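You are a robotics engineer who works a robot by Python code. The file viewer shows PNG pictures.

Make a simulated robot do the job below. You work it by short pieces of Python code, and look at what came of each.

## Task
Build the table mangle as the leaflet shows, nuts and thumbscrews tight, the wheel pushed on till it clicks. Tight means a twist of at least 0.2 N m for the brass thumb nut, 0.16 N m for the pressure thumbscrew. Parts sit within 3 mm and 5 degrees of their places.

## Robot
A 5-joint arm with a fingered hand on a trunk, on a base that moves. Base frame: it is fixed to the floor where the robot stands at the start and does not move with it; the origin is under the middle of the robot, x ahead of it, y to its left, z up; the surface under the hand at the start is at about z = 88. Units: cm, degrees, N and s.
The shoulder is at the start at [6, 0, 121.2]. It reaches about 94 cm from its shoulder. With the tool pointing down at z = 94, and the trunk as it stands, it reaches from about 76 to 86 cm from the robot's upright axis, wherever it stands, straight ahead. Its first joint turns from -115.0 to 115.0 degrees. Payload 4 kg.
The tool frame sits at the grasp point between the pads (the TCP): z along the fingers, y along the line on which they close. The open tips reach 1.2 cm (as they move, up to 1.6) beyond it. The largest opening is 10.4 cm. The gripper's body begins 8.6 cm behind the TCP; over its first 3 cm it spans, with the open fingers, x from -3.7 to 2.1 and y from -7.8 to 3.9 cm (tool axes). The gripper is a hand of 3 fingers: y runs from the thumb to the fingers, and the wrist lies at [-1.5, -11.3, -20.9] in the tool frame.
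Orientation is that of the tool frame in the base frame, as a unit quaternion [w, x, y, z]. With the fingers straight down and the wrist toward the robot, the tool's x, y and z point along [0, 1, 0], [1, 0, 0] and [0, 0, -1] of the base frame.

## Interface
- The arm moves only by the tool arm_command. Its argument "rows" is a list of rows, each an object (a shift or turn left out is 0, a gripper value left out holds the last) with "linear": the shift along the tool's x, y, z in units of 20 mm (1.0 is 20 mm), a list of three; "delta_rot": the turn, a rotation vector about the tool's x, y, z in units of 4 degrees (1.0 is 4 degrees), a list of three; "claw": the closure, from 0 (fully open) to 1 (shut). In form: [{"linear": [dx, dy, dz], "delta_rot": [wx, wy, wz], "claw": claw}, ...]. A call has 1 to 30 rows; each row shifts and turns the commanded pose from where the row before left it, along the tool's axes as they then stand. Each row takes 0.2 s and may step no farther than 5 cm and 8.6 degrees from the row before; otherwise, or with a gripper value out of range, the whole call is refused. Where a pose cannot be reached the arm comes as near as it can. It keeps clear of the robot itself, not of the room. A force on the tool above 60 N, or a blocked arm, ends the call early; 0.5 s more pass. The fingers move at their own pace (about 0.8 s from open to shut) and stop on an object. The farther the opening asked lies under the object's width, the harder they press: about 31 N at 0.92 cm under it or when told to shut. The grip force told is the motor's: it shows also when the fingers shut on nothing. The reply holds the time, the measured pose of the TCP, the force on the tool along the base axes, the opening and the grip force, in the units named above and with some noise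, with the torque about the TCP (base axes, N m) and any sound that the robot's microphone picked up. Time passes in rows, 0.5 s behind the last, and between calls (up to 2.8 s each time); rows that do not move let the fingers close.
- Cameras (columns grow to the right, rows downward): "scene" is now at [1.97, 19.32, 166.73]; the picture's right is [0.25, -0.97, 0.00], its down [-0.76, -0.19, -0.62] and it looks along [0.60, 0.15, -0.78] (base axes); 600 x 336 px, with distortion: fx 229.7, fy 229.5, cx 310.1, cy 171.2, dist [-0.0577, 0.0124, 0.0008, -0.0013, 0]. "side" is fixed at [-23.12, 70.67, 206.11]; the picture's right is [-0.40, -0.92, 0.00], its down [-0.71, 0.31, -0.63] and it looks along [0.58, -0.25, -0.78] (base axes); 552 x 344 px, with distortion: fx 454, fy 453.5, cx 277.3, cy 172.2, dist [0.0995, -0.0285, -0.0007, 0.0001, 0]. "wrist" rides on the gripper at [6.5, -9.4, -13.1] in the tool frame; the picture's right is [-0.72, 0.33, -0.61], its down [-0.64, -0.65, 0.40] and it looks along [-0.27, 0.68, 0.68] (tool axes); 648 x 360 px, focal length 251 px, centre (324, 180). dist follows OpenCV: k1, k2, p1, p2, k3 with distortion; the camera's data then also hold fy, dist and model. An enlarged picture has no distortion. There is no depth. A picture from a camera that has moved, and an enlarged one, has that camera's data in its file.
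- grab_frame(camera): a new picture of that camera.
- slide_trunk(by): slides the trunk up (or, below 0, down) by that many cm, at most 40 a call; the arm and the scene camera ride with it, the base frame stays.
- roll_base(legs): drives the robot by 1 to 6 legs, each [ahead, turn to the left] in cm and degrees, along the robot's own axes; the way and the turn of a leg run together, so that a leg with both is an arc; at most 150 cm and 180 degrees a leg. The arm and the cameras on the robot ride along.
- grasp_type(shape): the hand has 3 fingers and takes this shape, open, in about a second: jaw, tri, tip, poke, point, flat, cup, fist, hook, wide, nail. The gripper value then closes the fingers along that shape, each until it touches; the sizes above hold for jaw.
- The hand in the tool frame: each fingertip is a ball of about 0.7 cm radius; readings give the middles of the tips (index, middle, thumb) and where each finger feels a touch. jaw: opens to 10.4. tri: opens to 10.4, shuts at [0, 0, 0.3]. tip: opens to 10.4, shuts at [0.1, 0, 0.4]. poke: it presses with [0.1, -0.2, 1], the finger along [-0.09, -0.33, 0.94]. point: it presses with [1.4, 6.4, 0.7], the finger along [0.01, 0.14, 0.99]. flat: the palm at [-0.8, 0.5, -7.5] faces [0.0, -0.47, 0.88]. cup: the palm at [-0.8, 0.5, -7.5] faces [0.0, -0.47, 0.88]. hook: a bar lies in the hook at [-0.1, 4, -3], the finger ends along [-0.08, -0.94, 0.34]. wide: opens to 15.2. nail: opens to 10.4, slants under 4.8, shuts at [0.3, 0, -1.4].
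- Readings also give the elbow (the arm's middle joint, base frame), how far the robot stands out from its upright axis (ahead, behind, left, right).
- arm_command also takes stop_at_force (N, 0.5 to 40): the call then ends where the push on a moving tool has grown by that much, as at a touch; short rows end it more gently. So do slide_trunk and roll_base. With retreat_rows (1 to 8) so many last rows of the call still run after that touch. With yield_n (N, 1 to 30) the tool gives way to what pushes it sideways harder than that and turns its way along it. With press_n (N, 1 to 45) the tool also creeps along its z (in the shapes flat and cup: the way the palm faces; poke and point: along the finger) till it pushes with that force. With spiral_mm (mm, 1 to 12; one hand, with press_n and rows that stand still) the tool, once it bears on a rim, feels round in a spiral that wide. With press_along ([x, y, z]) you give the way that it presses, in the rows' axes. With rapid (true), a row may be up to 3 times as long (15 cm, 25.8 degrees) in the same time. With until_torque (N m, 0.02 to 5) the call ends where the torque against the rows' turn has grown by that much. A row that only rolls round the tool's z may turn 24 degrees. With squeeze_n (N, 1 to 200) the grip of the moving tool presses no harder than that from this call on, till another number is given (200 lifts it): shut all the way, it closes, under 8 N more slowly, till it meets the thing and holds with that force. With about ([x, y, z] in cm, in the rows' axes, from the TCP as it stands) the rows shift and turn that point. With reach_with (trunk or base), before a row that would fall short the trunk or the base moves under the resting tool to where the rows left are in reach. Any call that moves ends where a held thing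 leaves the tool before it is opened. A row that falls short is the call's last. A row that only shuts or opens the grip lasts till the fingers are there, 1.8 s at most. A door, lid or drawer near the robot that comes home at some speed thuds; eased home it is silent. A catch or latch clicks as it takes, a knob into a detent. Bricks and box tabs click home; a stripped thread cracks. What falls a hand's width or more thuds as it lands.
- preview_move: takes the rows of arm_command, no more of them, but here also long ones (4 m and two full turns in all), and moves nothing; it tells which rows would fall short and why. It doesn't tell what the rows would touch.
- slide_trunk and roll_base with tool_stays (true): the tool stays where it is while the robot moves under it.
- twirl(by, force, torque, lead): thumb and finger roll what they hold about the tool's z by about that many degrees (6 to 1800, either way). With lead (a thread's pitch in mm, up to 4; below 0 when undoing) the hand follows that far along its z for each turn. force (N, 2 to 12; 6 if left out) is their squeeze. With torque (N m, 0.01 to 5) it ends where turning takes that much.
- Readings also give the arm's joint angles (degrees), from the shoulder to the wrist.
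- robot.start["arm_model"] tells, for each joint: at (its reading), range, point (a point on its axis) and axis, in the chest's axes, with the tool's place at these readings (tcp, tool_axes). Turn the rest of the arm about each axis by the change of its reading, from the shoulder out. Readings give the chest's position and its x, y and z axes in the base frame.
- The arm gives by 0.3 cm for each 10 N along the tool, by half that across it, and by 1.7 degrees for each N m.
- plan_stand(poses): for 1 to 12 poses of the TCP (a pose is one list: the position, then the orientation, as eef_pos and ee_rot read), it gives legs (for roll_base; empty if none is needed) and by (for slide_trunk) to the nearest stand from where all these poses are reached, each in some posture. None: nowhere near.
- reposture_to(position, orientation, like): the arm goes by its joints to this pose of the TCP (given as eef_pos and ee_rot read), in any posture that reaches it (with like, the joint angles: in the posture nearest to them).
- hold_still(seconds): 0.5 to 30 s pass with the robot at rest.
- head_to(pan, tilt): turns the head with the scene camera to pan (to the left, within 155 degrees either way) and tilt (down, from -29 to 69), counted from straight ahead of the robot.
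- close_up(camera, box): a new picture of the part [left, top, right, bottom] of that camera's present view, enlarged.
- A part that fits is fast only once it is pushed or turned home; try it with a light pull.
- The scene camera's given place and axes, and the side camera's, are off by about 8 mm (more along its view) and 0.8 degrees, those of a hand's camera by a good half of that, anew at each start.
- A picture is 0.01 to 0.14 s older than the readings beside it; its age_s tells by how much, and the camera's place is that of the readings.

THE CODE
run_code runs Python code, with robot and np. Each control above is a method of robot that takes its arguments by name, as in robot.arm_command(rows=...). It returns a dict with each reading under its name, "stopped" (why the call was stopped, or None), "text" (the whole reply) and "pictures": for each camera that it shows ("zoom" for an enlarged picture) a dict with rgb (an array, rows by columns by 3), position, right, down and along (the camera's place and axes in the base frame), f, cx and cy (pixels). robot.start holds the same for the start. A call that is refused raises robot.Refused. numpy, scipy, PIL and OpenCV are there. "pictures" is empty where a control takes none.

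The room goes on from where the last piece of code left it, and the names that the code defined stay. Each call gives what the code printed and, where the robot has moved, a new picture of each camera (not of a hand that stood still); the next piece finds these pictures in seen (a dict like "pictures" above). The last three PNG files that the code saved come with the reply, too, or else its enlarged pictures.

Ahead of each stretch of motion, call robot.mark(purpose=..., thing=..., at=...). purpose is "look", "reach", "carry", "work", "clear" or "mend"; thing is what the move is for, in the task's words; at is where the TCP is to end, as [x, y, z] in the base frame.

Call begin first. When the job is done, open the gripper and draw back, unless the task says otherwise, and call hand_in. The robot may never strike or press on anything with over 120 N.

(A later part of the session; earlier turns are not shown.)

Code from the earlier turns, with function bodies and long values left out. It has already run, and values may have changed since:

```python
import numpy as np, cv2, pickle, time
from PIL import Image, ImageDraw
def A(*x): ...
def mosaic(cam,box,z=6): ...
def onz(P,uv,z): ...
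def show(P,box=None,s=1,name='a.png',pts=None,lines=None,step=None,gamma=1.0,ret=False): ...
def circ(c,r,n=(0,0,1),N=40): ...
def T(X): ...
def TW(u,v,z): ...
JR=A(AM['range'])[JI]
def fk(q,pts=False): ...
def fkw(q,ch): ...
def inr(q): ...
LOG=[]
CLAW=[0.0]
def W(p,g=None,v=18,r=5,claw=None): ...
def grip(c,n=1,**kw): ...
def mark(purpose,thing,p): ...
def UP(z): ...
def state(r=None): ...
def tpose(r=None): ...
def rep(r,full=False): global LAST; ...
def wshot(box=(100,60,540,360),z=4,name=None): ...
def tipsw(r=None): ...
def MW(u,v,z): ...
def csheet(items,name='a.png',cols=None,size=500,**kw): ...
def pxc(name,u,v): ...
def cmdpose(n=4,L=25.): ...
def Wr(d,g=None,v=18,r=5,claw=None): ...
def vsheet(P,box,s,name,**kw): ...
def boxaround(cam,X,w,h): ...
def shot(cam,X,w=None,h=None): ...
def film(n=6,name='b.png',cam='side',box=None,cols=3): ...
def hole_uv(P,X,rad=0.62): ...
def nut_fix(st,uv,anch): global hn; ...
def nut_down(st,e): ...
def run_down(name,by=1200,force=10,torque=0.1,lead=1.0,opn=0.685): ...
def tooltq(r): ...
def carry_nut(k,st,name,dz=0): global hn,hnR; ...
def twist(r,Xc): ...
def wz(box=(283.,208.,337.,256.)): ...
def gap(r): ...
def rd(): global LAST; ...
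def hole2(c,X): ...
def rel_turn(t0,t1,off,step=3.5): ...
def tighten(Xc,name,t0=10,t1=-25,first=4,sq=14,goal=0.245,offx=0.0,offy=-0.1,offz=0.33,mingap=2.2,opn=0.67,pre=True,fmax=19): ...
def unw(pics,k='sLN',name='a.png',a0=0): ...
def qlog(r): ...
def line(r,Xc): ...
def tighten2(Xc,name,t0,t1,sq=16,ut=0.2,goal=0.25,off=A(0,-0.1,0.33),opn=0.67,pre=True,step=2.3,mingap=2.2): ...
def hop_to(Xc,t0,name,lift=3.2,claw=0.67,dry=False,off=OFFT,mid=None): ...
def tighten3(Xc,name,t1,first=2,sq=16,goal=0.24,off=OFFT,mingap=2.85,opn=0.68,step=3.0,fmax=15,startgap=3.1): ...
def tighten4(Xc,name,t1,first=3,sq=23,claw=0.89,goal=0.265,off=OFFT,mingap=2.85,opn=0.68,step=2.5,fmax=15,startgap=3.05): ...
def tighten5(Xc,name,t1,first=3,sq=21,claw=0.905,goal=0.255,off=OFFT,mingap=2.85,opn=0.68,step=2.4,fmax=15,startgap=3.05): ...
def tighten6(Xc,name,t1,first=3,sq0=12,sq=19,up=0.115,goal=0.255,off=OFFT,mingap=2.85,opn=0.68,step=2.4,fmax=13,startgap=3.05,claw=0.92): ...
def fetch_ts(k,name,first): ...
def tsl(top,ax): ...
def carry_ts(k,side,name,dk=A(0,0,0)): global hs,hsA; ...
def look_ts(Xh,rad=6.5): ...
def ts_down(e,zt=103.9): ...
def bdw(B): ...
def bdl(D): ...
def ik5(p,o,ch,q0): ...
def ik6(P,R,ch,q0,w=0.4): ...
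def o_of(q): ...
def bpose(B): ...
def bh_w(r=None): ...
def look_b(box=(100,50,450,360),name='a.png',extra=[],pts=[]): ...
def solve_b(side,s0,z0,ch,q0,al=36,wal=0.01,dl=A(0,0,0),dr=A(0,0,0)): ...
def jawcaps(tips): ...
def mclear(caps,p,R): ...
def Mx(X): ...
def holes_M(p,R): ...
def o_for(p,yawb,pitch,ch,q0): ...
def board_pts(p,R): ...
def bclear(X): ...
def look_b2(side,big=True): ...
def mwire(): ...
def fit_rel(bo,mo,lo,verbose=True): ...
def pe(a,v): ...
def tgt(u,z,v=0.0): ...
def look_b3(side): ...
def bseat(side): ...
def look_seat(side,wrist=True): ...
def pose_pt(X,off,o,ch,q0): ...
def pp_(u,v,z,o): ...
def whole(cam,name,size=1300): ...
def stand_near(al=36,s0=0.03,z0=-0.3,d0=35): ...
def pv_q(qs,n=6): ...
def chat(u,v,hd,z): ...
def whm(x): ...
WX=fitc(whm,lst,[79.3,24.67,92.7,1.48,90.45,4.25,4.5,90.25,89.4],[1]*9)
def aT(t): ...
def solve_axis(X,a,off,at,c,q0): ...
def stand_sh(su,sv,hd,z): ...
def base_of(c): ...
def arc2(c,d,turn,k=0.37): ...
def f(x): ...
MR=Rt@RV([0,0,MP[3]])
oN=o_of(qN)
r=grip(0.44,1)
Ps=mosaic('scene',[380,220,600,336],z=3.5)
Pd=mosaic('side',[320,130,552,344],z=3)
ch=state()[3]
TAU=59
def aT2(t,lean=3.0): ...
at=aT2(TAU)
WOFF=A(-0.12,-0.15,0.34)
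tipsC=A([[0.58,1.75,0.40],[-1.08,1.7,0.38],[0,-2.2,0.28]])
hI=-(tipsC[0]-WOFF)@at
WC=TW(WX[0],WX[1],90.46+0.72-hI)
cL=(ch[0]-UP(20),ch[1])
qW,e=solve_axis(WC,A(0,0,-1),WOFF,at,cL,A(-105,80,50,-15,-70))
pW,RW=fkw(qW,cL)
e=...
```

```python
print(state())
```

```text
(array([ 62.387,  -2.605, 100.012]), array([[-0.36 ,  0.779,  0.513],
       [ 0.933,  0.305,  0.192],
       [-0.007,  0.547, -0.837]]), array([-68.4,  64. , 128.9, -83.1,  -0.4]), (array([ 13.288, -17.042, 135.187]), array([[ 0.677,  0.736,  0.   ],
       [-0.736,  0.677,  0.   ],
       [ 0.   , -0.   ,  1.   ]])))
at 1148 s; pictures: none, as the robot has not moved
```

```python
import subprocess
print(subprocess.run("ls -la /workdir | head -60; grep -n '^def ' /workdir/lib*.py | head -200",shell=True,capture_output=True,text=True).stdout)
```

```text
total 23472
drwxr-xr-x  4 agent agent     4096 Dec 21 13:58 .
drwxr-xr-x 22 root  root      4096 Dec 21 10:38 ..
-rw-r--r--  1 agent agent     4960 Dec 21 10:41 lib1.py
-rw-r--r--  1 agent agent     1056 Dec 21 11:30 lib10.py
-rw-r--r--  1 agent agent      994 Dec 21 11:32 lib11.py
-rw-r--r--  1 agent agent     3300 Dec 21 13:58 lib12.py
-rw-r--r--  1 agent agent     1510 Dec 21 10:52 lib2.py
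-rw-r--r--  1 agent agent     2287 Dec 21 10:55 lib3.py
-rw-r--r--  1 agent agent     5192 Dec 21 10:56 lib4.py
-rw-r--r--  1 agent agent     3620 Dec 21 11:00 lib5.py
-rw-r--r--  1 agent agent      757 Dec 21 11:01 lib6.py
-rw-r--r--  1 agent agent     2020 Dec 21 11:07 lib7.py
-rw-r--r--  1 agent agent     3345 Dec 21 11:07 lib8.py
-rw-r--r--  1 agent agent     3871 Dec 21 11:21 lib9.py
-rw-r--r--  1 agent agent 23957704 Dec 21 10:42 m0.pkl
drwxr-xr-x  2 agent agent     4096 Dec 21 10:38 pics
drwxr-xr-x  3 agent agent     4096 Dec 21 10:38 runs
/workdir/lib1.py:8:def A(*x): return np.array(x[0] if len(x)==1 else x,float)
/workdir/lib1.py:9:def mosaic(cam,box,z=6):
/workdir/lib1.py:38:def camR(P):
/workdir/lib1.py:41:def ray(P,uv):
/workdir/lib1.py:43:def proj(P,X):
/workdir/lib1.py:46:def onz(P,uv,z):
/workdir/lib1.py:48:def onplane(P,uv,p0,n):
/workdir/lib1.py:50:def tri(*obs):
/workdir/lib1.py:56:def show(P,box=None,s=1,name='a.png',pts=None,lines=None,step=None,gamma=1.0,ret=False):
/workdir/lib1.py:82:def sheet(ims,name='a.png',cols=None):
/workdir/lib1.py:88:def circ(c,r,n=(0,0,1),N=40):
/workdir/lib1.py:91:def q2R(q): return Rot.from_quat([q[1],q[2],q[3],q[0]]).as_matrix()
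/workdir/lib1.py:92:def R2q(R):
/workdir/lib1.py:94:def RV(v): return Rot.from_rotvec(np.radians(A(v))).as_matrix()
/workdir/lib1.py:95:def rv(R): return np.degrees(Rot.from_matrix(R).as_rotvec())
/workdir/lib10.py:2:def fitc(fun,lst,x0,sig):
/workdir/lib10.py:14:def rollerlines(c,yaw,secs,tilt=0,R0=None):
/workdir/lib10.py:17:def L_(name,d): return [(name,k,u,v) for k,ps in d.items() for u,v in (ps if isinstance(ps,list) else [ps])]
/workdir/lib11.py:2:def fitc(fun,lst,x0,sig):
/workdir/lib12.py:1:def plan5(wps,acc=35.,wmax=33.):
/workdir/lib12.py:44:def go5(wps,dry=False,check=True,acc=35.,wmax=36.,**kw):
/workdir/lib2.py:5:def fk(q,pts=False):
/workdir/lib2.py:12:def chest(r): 
/workdir/lib2.py:14:def fkw(q,ch):
/workdir/lib2.py:16:def J5(r): return A(r['joint angles'])[JI]
/workdir/lib2.py:17:def pose(r): return A(r['eef_pos']),q2R(r['ee_rot'])
/workdir/lib2.py:18:def ikg(p,g,ch,q0=None):
/workdir/lib2.py:26:def inr(q): return bool(np.all(q>=JR[:,0]) and np.all(q<=JR[:,1]))
/workdir/lib2.py:27:def rows_from(p0,R0,poses,claws=None):
/workdir/lib3.py:4:def addview(name,P): VIEWS[name]=P; P['name']=name; VC[name]=np.zeros(6); return P
/workdir/lib3.py:5:def cview(P):
/workdir/lib3.py:8:def obs(view,l,t,s,d):
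/workdir/lib3.py:11:def ba(verbose=True):
/workdir/lib4.py:3:def gtilt(tx=0,ty=0):
/workdir/lib4.py:6:def state(r=None):
/workdir/lib4.py:9:def yaw_of(R): y=Rt.T@R[:,1]; return np.degrees(np.arctan2(y[1],y[0]))
/workdir/lib4.py:10:def arc_ch(ch,d,turn):
/workdir/lib4.py:15:def q0_for(p,g,ch):
/workdir/lib4.py:20:def ik(p,g,ch=None,q0=None):
/workdir/lib4.py:23:def drive_for(p,g,yaw,turn=0,d0=0):
/workdir/lib4.py:29:def plan(wps,acc=35.,wmax=33.):
/workdir/lib4.py:72:def go(wps,dry=False,check=True,acc=35.,wmax=33.,**kw):
/workdir/lib4.py:88:def W(p,g=None,v=18,r=5,claw=None): return dict(p=A(p),g=g,v=v,r=r,claw=claw)
/workdir/lib4.py:89:def grip(c,n=1,**kw):
/workdir/lib4.py:91:def mark(purpose,thing,p): robot.mark(purpose=purpose,thing=thing,at=[round(float(x),1) for x in p])
/workdir/lib4.py:92:def drive(d,turn=0):
/workdir/lib4.py:94:def shape(s):
/workdir/lib4.py:96:def UP(z): return A(0,0,z)
/workdir/lib4.py:97:def TV(u,v,z=0): return Rt@A(u,v,z)
/workdir/lib5.py:3:def chest_est(r):
/workdir/lib5.py:16:def state(r=None):
/workdir/lib5.py:18:def tpose(r=None): return state(r)[:2]
/workdir/lib5.py:19:def rep(r,full=False):
/workdir/lib5.py:31:def wfix(P):
/workdir/lib5.py:36:def wshot(box=(100,60,540,360),z=4,name=None):
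/workdir/lib5.py:40:def tipsw(r=None):
/workdir/lib5.py:42:def drive_for(p,g,yaw,turn=0,d0=0):
/workdir/lib5.py:48:def arc_ch(ch,d,turn):
/workdir/lib5.py:51:def heading(): c=state()[3][1]; return np.degrees(np.arctan2(c[1,0],c[0,0]))-th
/workdir/lib5.py:52:def go(wps,dry=False,check=True,acc=35.,wmax=36.,**kw):
/workdir/lib5.py:67:def drive(d,turn=0):
/workdir/lib6.py:2:def fitpose(model,ob,x0,prior=None,verbose=True):
/workdir/lib6.py:16:def inhand(p,R,r=None):
/workdir/lib7.py:3:def csheet(items,name='a.png',cols=None,size=500,**kw):
/workdir/lib7.py:13:def px(name,u,v):
/workdir/lib7.py:16:def pxc(name,u,v): P,uv=px(name,u,v); return cview(P),uv
/workdir/lib7.py:17:def sobs(name,lst):
/workdir/lib7.py:20:def fitm(fun,lst,x0,sig=None,verbose=True):
/workdir/lib7.py:32:def cmdpose(n=4,L=25.):
/workdir/lib8.py:1:def plan(wps,acc=35.,wmax=33.):
/workdir/lib8.py:45:def Wr(d,g=None,v=18,r=5,claw=None): return dict(p=A(d),g=g,v=v,r=r,claw=claw,rel=True)
/workdir/lib8.py:46:def go(wps,dry=False,check=True,acc=35.,wmax=36.,**kw):
/workdir/lib9.py:9:def mgw(m): return {k:TW(m[0],m[1],m[2])+Rt@RV([0,0,m[3]])@v for k,v in MG.items()}
/workdir/lib9.py:10:def ba(verbose=True):
/workdir/lib9.py:46:def rigidM(model): return lambda x:{k:MC+MR@x[:3]+MR@RV(x[3:6])@A(v) for k,v in model.items()}
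/workdir/lib9.py:47:def anchor(lst):
at 1148 s; pictures: none, as the robot has not moved
```

```python
print(WX, WC, WOFF, at, qW, T(pW), base_of(cL))
P1=shot('side',TW(79.33,24.72,91),60,50); P2=shot('scene',TW(79.33,24.72,91),60,50)
P3=shot('side',MW(0,-14,95),70,60); P4=shot('scene',MW(0,-14,95),70,60)
csheet([(P1,TW(79.33,24.72,91),7),(P2,TW(79.33,24.72,91),7),(P3,MW(0,-14,95),7),(P4,MW(0,-14,95),7)],'a.png',cols=2,size=600,gamma=0.7)
Pw=mosaic('side',[0,0,552,344],z=2); show(Pw,name='b.png',gamma=0.7)
```

```text
[79.33  24.718 92.715  1.477 90.463  4.289  4.497 90.292 89.413] [65.992 50.491 91.909] [-0.12 -0.15  0.34] [0.856 0.052 0.514] [-105.509   77.513   42.072   -3.35   -72.631] [78.98 24.89 91.97] (array([  6.62, -20.57, 115.19]), np.float64(-67.52938757528477))
at 1148 s; pictures: a.png, b.png
```

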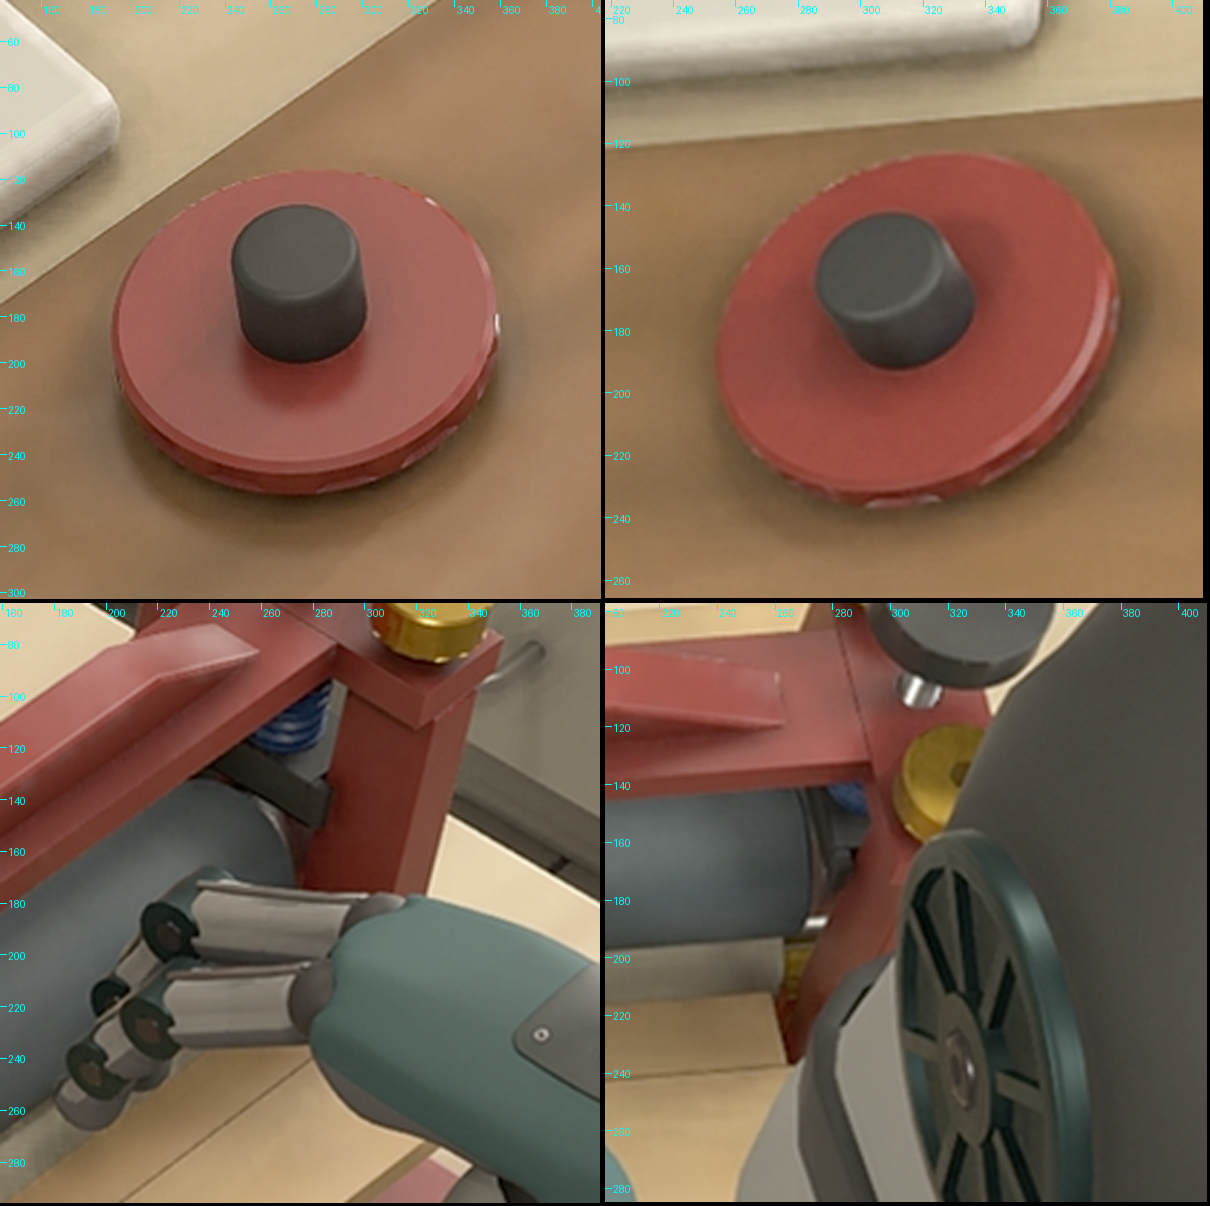

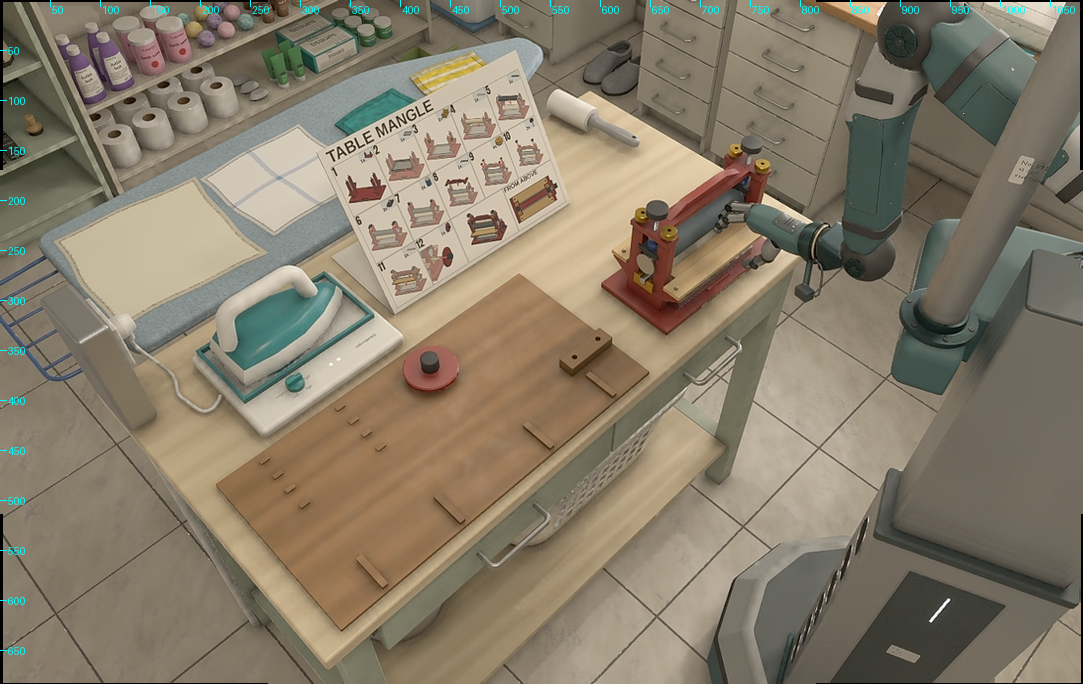

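```python
Pa_=mosaic('side',[190,100,290,160]); show(Pa_,s=2,name='a.png',gamma=0.8)
r=robot.grab_frame(camera='scene'); Image.fromarray(r['pictures']['scene']['rgb']).resize((1200,672)).save('b.png')
ch=state()[3]
for p,o in [((57.69,-23.9,100),(109.8,-.4)),((54,-22,108),(112,-5)),((56,-16,116),(114,-20)),((66,2,117),(116,-45)),(T(pW+UP(24)),o_of(qW))]:
    q,e=ik5(TW(*p),o,ch,A(-80,60,90)); print(p,q.round(1),round(e,3),inr(q))
print(JR)
```

```text
(57.69, -23.9, 100) [-68.4  64.  128.9 -83.1  -0.4] 0.0 True
(54, -22, 108) [-71.2  46.7 143.3 -77.9  -5. ] 0.0 True
(56, -16, 116) [-79.4  27.6 143.5 -57.1 -20. ] 0.0 True
(66, 2, 117) [-95.   37.6 113.6 -35.2 -45. ] 0.0 True
[ 78.98  24.89 115.97] [-105.5   72.5   45.2   -1.5  -72.6] 0.0 True
[[-112.  112.]
 [ -18.  155.]
 [   2.  147.]
 [-115.  115.]
 [-172.  172.]]
at 1148 s; pictures: a.png, b.png
```

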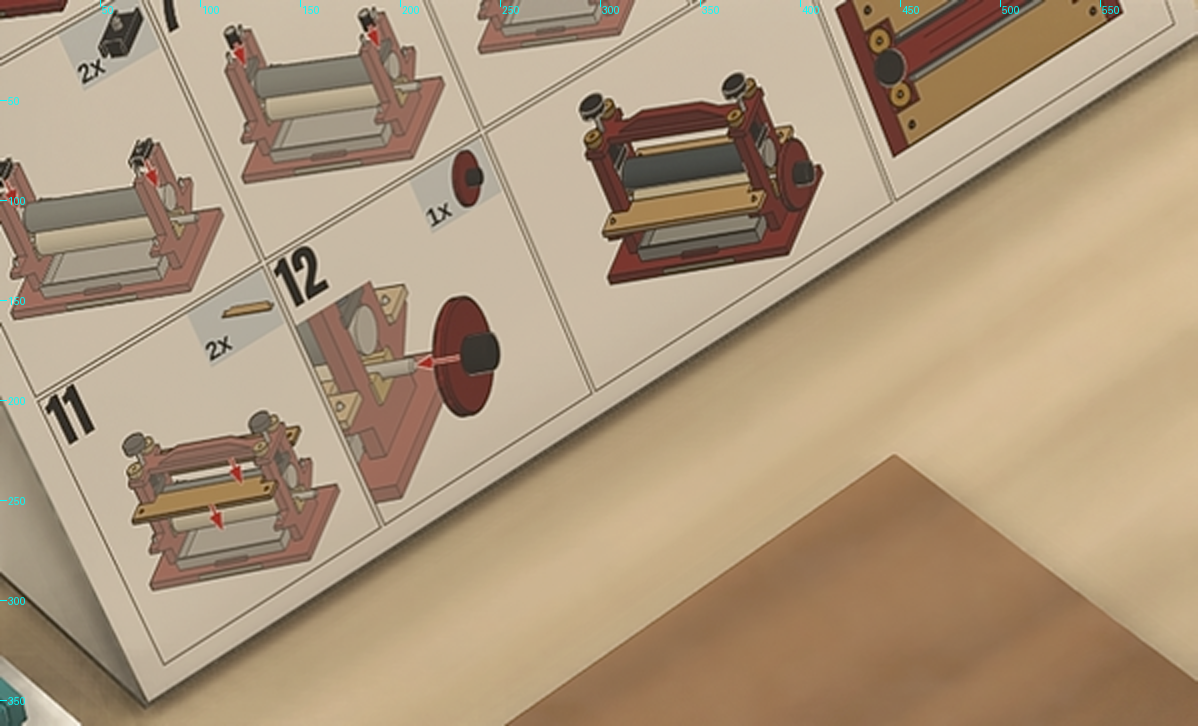

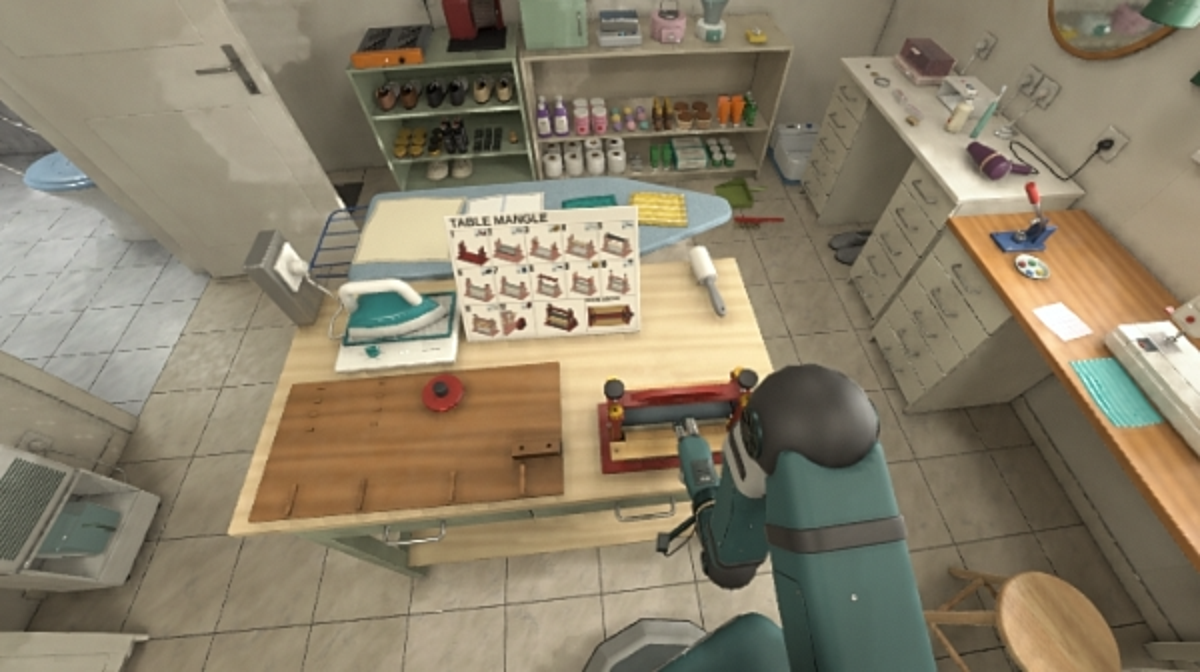

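```python
print(LOG[-1]['fingertips'],LOG[-1]['gripper_width'],CLAW)
oW=o_of(qW)
wps=[W(TW(55.5,-22,109),(110,-4),v=16,r=5),W(TW(59,-10,116.5),(113,-22),v=24,r=8),W(pW+UP(24),oW,v=28,claw=0.55)]
rows,Q,c=plan5(wps); print(len(rows),robot.preview_move(rows=rows[:30])['text'].split('\n')[0])
caps=jawcaps(LOG[-1]['fingertips']); caps['cam']=(A(6.5,-9.4,-13.1),A(6.5,-9.4,-13.1),3.); caps['wr']=(A(-1.5,-11.3,-20.9),A(-1,-2,-10),5.)
for q in Q[::5]:
    p,R=fkw(q,ch); o=mclear(caps,p,R); k=min(o,key=lambda k:o[k][1]); print(T(p),q.round(0),k,o[k])
print(caps.keys())
```

```text
[[0.59, 3.58, 0.35], [-1.09, 3.58, 0.38], [0.03, -3.64, 0.3]] 5.88 [0.44]
19 every row is in reach
[ 57.81 -23.92  99.99] [-68.  64. 129. -83.  -1.] m2 ('bar', 2.25)
[ 56.9  -23.17 103.55] [-69.  57. 134. -81.  -2.] m2 ('bar', 3.02)
[ 56.17 -21.99 107.18] [-71.  50. 139. -79.  -4.] m3 ('bar', 4.97)
[ 56.25 -19.75 110.15] [-74.  43. 141. -74.  -7.] i3 ('knob1', 5.9)
[ 57.08 -16.59 112.38] [-78.  38. 141. -67. -12.] i3 ('knob1', 4.75)
[ 58.17 -13.27 114.18] [-82.  34. 138. -60. -17.] i3 ('knob1', 5.42)
[ 59.51  -9.91 115.44] [-85.  32. 135. -54. -22.] m3 ('knob1', 6.51)
[ 61.12  -6.51 116.18] [-88.  33. 130. -49. -27.] t3 ('knob1', 6.04)
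[ 62.98  -3.06 116.4 ] [-91.  35. 124. -45. -32.] t3 ('knob1', 6.46)
[ 64.93   0.35 116.34] [-94.  37. 118. -41. -37.] t3 ('knob1', 8.42)
[ 66.88   3.76 116.29] [-96.  41. 111. -37. -42.] t3 ('knob1', 11.3)
[ 68.83   7.16 116.24] [-98.  44. 103. -33. -47.] t3 ('upper', 13.84)
[ 70.78  10.57 116.19] [-100.   48.   95.  -28.  -52.] t3 ('upper', 14.32)
[ 72.74  13.98 116.14] [-101.   52.   86.  -23.  -57.] t3 ('upper', 15.07)
[ 74.69  17.39 116.09] [-103.   57.   76.  -18.  -62.] cam ('upper', 15.85)
[ 76.64  20.8  116.04] [-104.   63.   64.  -11.  -67.] cam ('upper', 14.97)
[ 78.59  24.2  115.98] [-105.   71.   49.   -3.  -72.] cam ('upper', 14.36)
dict_keys(['i1', 'i2', 'i3', 'm1', 'm2', 'm3', 't3', 't2', 'tb', 'palm1', 'palm2', 'cam', 'wr'])
at 1148 s; pictures: scene, wrist, side
```

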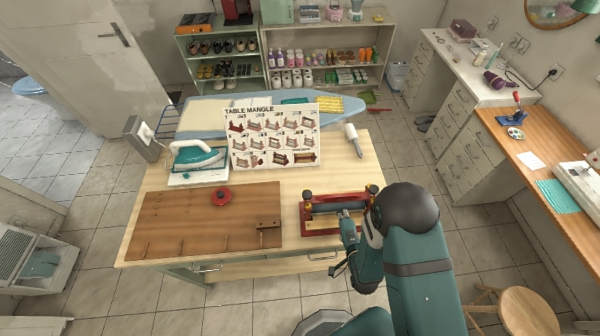

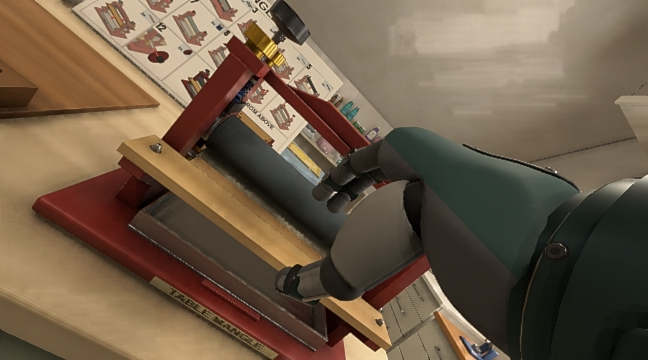

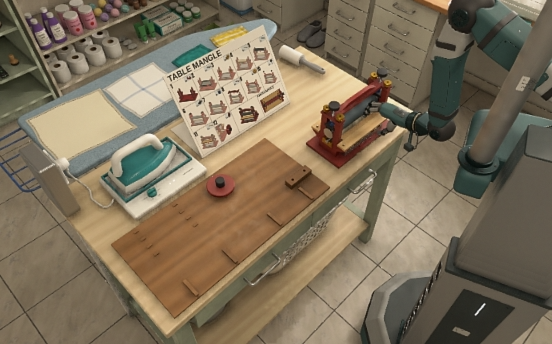

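```python
mark('reach','the wheel',pW)
r=go5(wps)
print(r['fingertips'])
print(T(tipsw()[0]),T(tipsw()[1]),T(tipsw()[2]))
```

```text
t=1152.1 tcp=[ 78.84  24.97 116.11] F=[-0.6, 0.5, -0.5] T=[-0.01, -0.01, 0.01] w=4.74 g=0.1 q=[-105.6   72.2   45.6   -1.6  -72.4] stop=None
   | stops so far: 1, the hardest at 90 N
   err [-0.14  0.08  0.14] yaw 87.73 g [0.855 0.049 0.516]
[[0.61, 3.04, 0.38], [-1.14, 3.06, 0.43], [0.07, -3.21, 0.27]]
[ 78.97  27.96 115.24] [ 79.92  28.02 116.71] [ 78.91  21.75 116.07]
at 1152 s; pictures: scene, wrist, side
```

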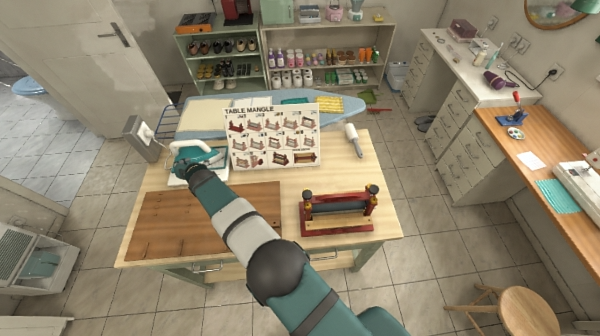

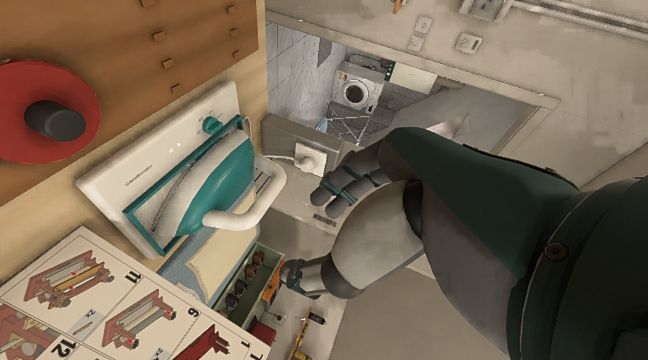

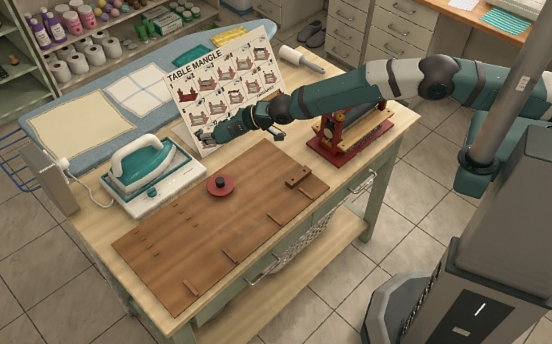

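```python
Pa,Ra,q,ch=state()
J=[T(ch[0]+ch[1]@p) for p in fk(q,True)]; print(J, 'elbow',T(LOG[-1]['elbow']))
J2=[T(cL[0]+cL[1]@p) for p in fk(qW,True)]; print(J2)
def wheel_lines(c,a,top=0):
    """c: centre of hub end, a: unit axis from hub end toward disc"""
    a=A(a); return [circ(c,1.477,a),circ(c+a*2.25,1.477,a),circ(c+a*2.25,4.29,a),circ(c+a*2.42,4.497,a),circ(c+a*3.3,4.497,a)]
Wh0=wshot((0,40,140,180),4,'wh0')
cW=TW(79.33,24.718,92.715)
Pm=shot('side',MW(0,0,99),110,110)
csheet([(Wh0,TW(79.33,24.72,91),6.5)],'a.png',size=800,lines=wheel_lines(cW,(0,0,-1)))
whole('scene','b.png');
```

```text
[array([  8.89, -26.13, 125.2 ]), array([  8.89, -26.12, 135.2 ]), array([ 35.22,  -5.49, 142.  ]), array([ 61.29,  14.91, 128.76]), array([ 66.24,  18.79, 125.67])] elbow [ 35.11  -5.39 142.12]
[array([  8.9 , -26.12, 105.2 ]), array([  8.9 , -26.12, 115.2 ]), array([ 35.65,  -5.23, 118.88]), array([ 61.41,  14.87, 104.62]), array([ 66.36,  18.74, 101.53])]
at 1152 s; pictures: a.png, b.png
```

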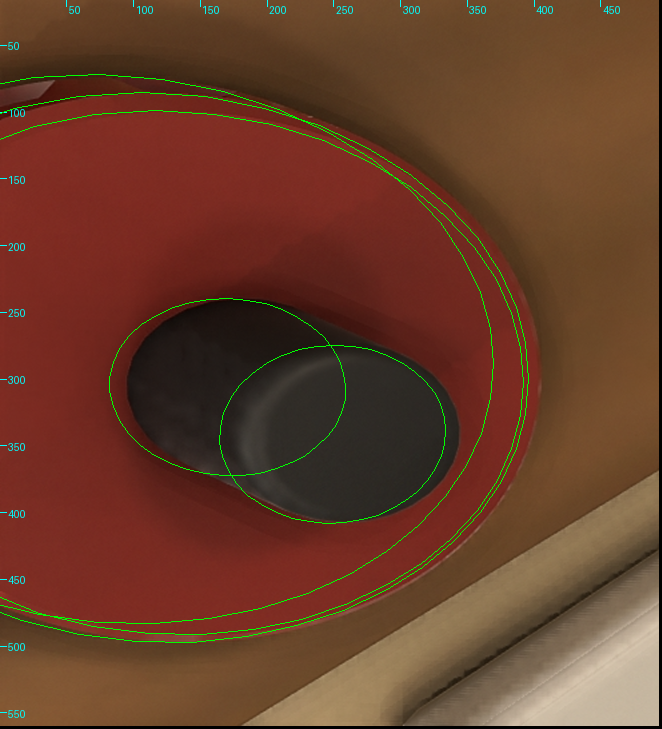

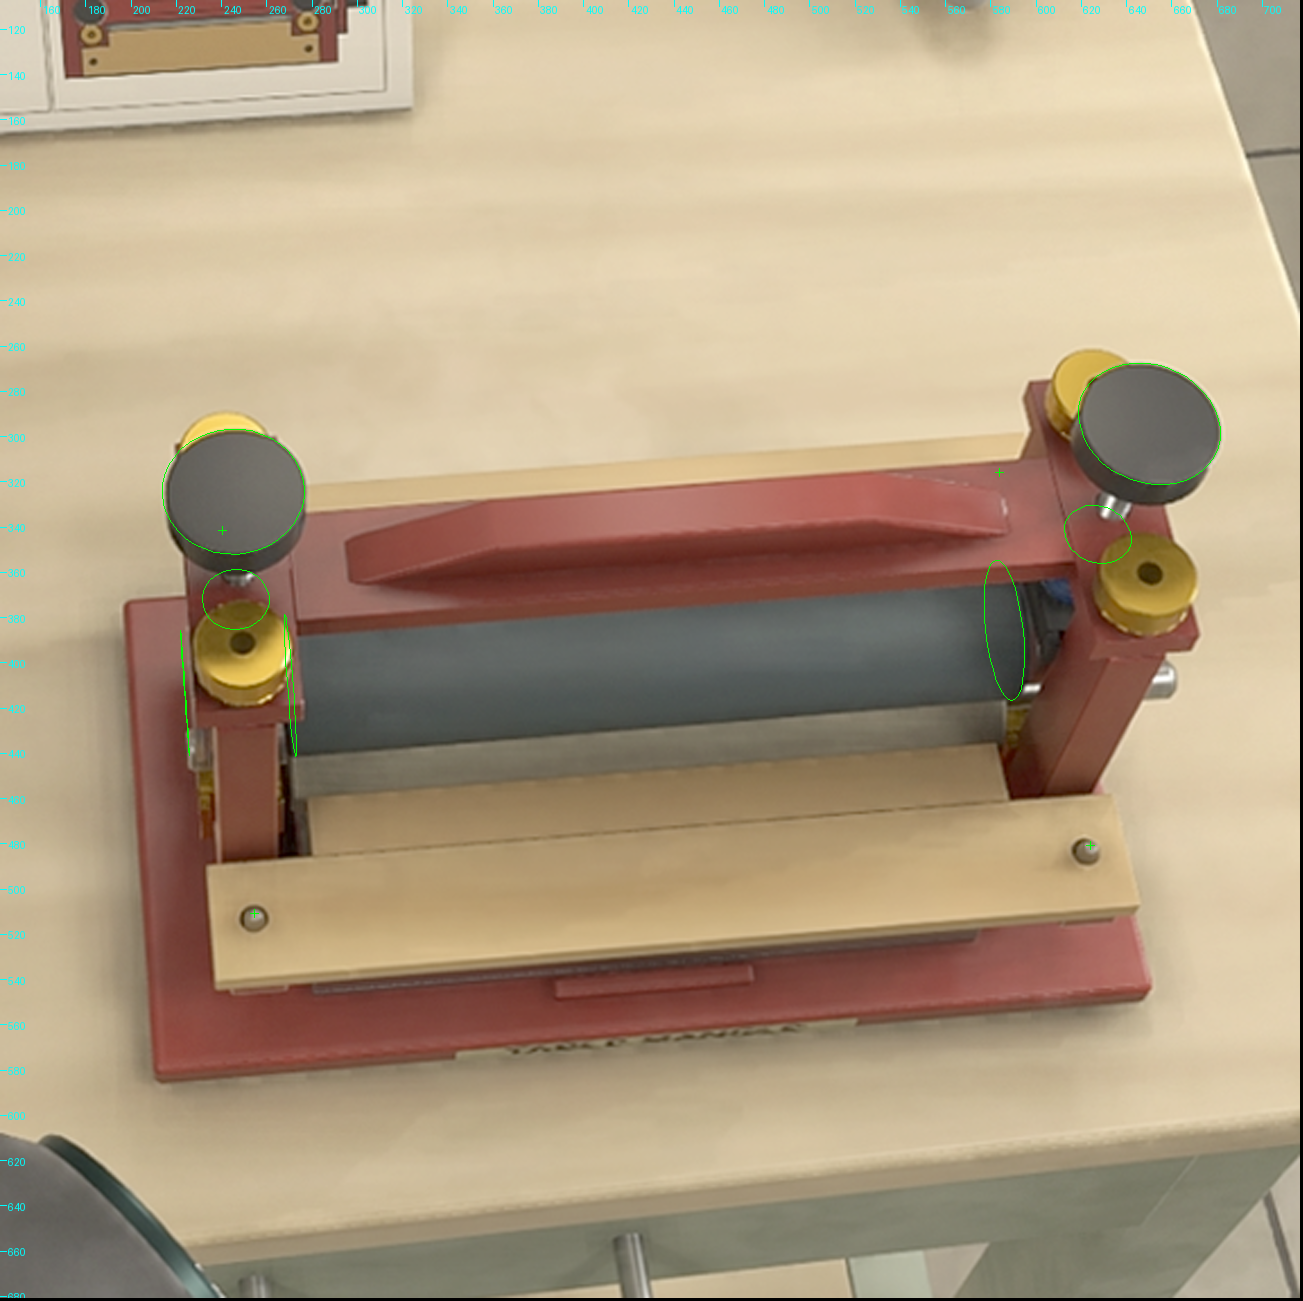

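```python
r=rep(robot.slide_trunk(by=-20))
print(base_of(state()[3]))
Wh1=wshot((120,100,400,360),4,'wh1')
csheet([(Wh1,TW(79.33,24.72,91.5),7)],'a.png',size=900,lines=wheel_lines(cW,(0,0,-1)),pts=list(tipsw()),gamma=0.7)
P1=shot('side',TW(76,22,93),80,70); csheet([(P1,TW(76,22,93),13)],'b.png',size=800,lines=wheel_lines(cW,(0,0,-1)),pts=list(tipsw()),gamma=0.7)
```

```text
t=1155.2 tcp=[78.93 24.85 95.96] F=[0.2, 0.3, -0.1] T=[-0.02, 0.02, 0.04] w=4.74 g=0.0 q=[-105.5   72.4   45.5   -1.7  -72.3] stop=None
   | stops so far: 1, the hardest at 90 N
(array([  6.61, -20.57, 115.19]), np.float64(-67.52938801112931))
at 1155 s; pictures: scene, wrist, side, a.png, b.png
```

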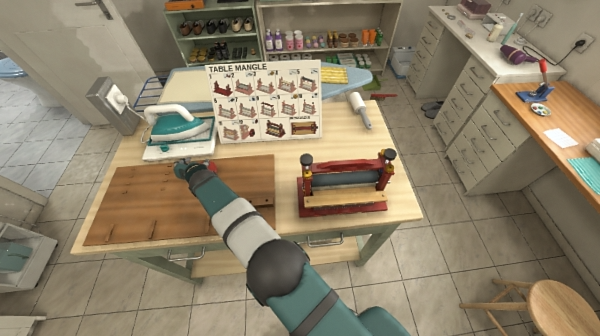

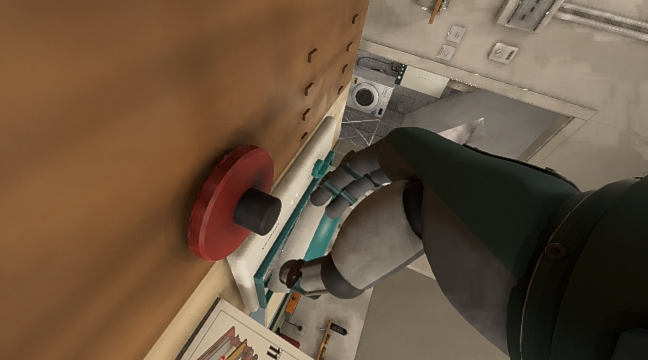

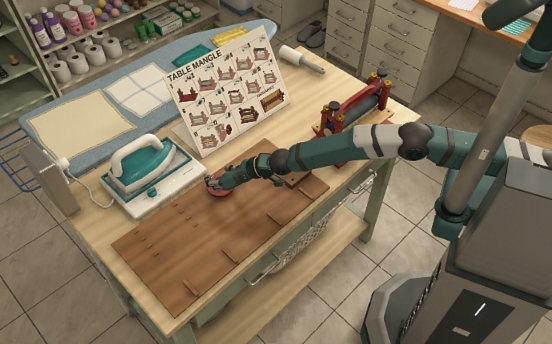

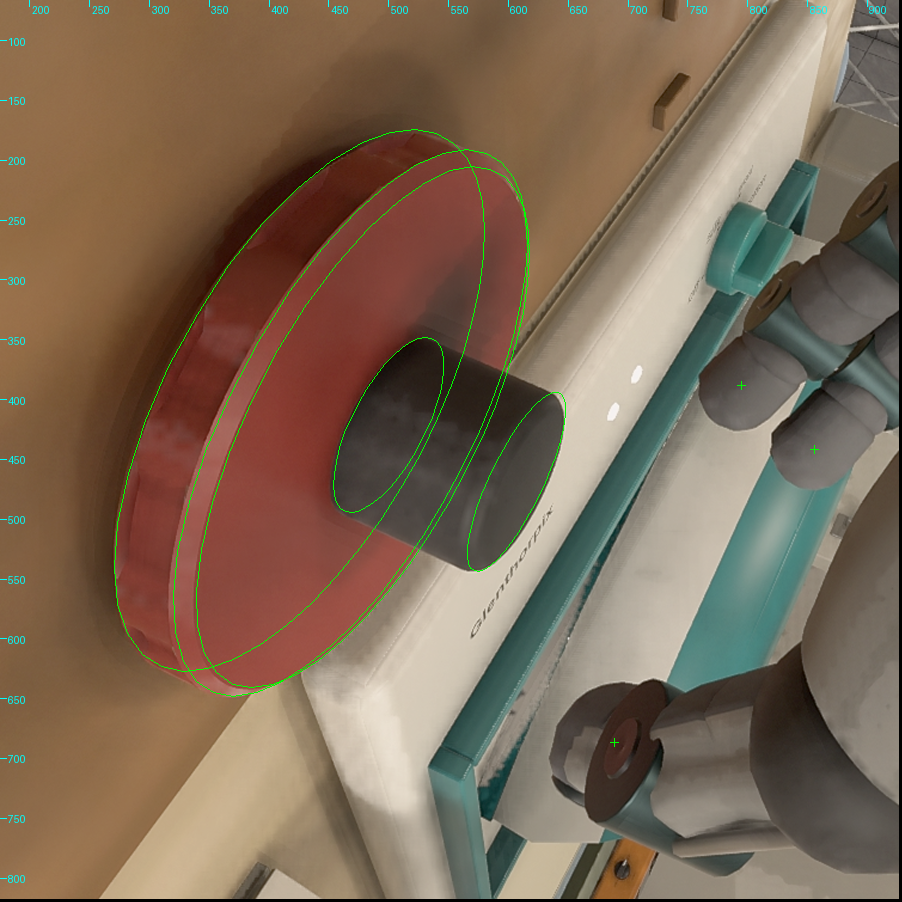

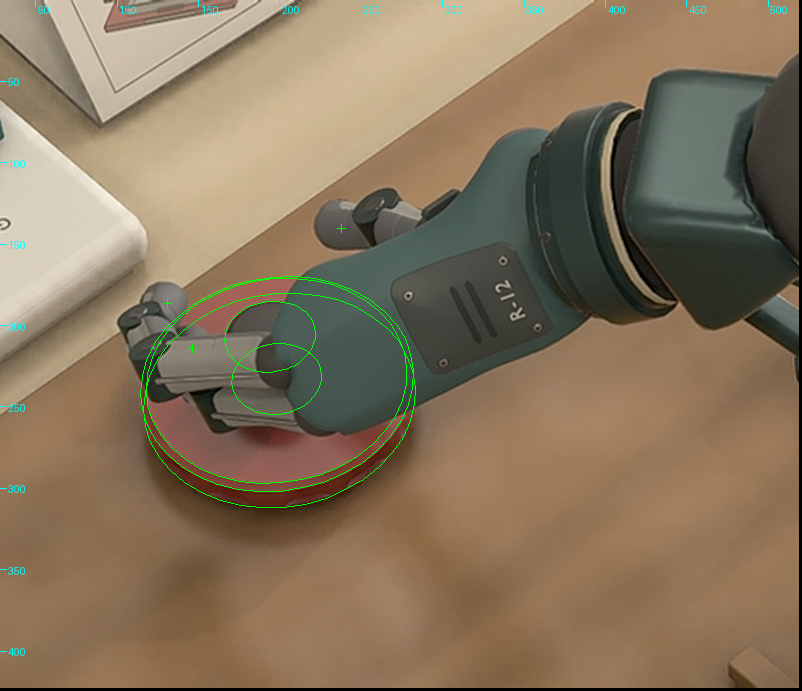

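```python
r=go5([W(pW+UP(0.9),oW,v=8,r=0.5),W(pW-UP(0.02),oW,v=2.0)],stop_at_force=2.5)
print(r['fingertips']); print([T(x) for x in tipsw()])
Wh2=wshot((160,120,400,360),4,'wh2')
csheet([(Wh2,TW(79.33,24.72,91.5),6)],'a.png',size=900,lines=wheel_lines(cW,(0,0,-1)),pts=list(tipsw()),gamma=0.7)
```

```text
t=1158.6 tcp=[78.94 24.84 91.84] F=[-0.5, 1.1, 0.9] T=[0.07, -0.02, -0.01] w=4.75 g=0.1 q=[-105.5   77.7   42.1   -3.6  -72.3] stop=stopped in row 6: the force on the tool changed by as much as was asked; the commanded pose now lies on the row's line, as far along as the tool got
   | touch: [[1.01, 3.31, 1.16], -, -]
   | stops so far: 1, the hardest at 90 N
   | stopped in row 6: the force on the tool changed by as much as was asked; the commanded pose now lies on the row's line, as far along as the tool got
   err [-0.05 -0.04 -0.12] yaw 87.58 g [0.855 0.048 0.517]
[[0.66, 3.11, 0.42], [-1.14, 3.06, 0.43], [0.07, -3.21, 0.27]]
[array([79.08, 27.91, 90.91]), array([80.02, 27.89, 92.44]), array([79.  , 21.62, 91.79])]
at 1159 s; pictures: scene, wrist, side, a.png
```

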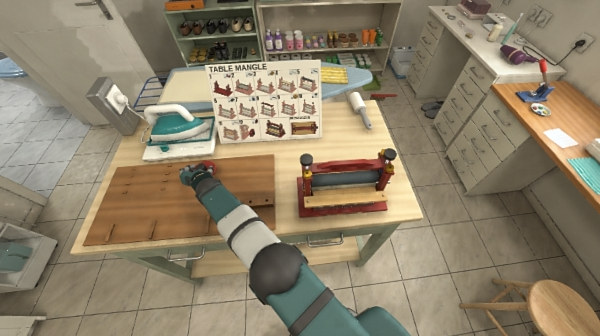

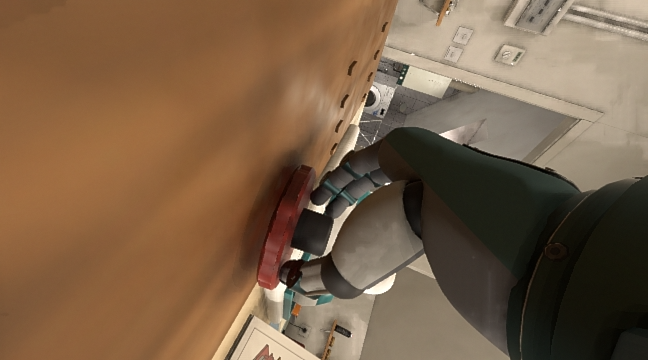

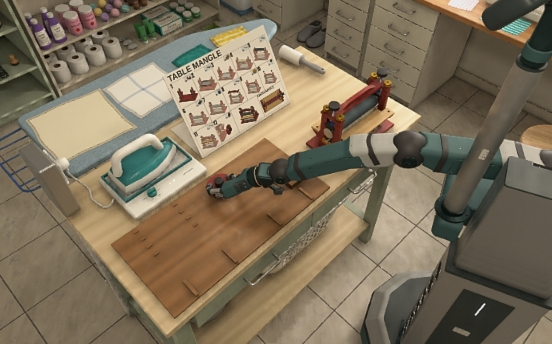

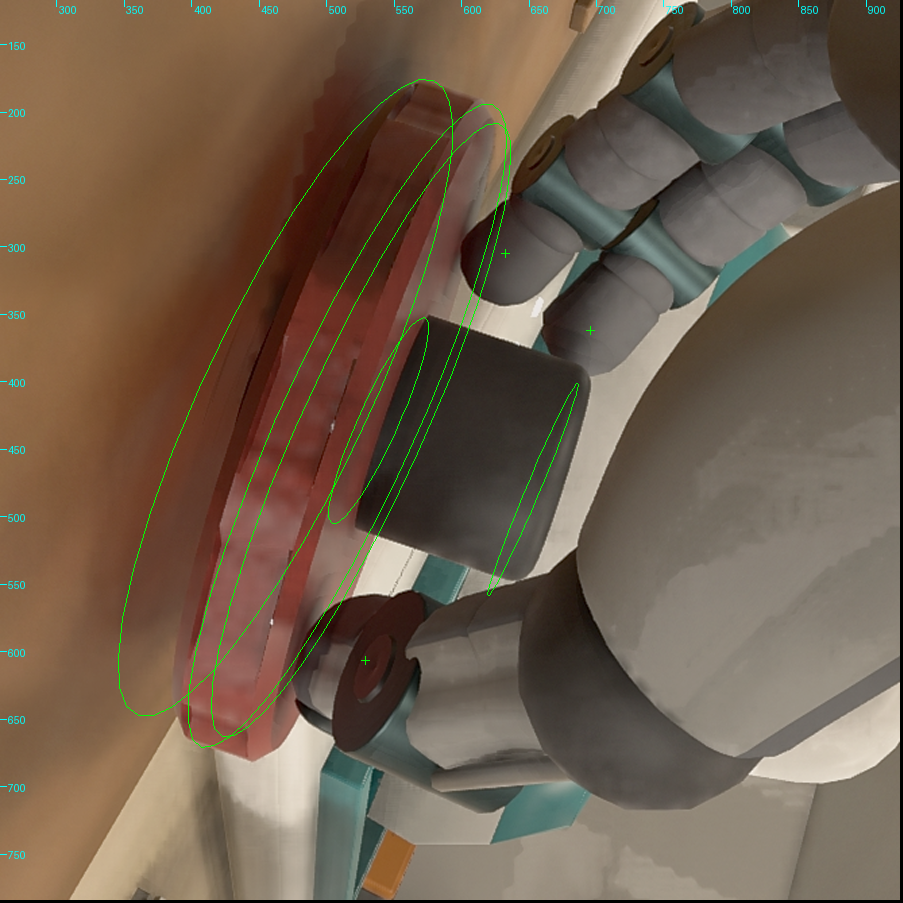

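```python
print(T(cmdpose()[0]))
r=go5([W(TW(78.98,24.89,92.08),oW,v=2.0)])
print(r['fingertips']); print([T(x) for x in tipsw()])
Wh2=wshot((160,120,400,360),4,'wh2')
csheet([(Wh2,TW(79.33,24.72,91.5),6)],'a.png',size=900,lines=wheel_lines(cW,(0,0,-1)),pts=list(tipsw()),gamma=0.7)
```

```text
[78.98 24.89 92.04]
t=1159.0 tcp=[78.97 24.87 91.99] F=[-1.7, 1.1, 2.0] T=[0.04, 0.04, 0.0] w=4.74 g=0.1 q=[-105.5   77.6   42.1   -3.6  -72.3] stop=None
   | touch: [[1.04, 3.26, 1.22], -, -]
   | stops so far: 1, the hardest at 90 N
   err [-0.01 -0.02 -0.09] yaw 87.58 g [0.855 0.047 0.516]
[[0.52, 2.98, 0.41], [-1.14, 3.06, 0.43], [0.07, -3.21, 0.27]]
[array([79.17, 27.81, 91.19]), array([80.05, 27.92, 92.6 ]), array([79.02, 21.65, 91.94])]
at 1159 s; pictures: scene, wrist, side, a.png
```

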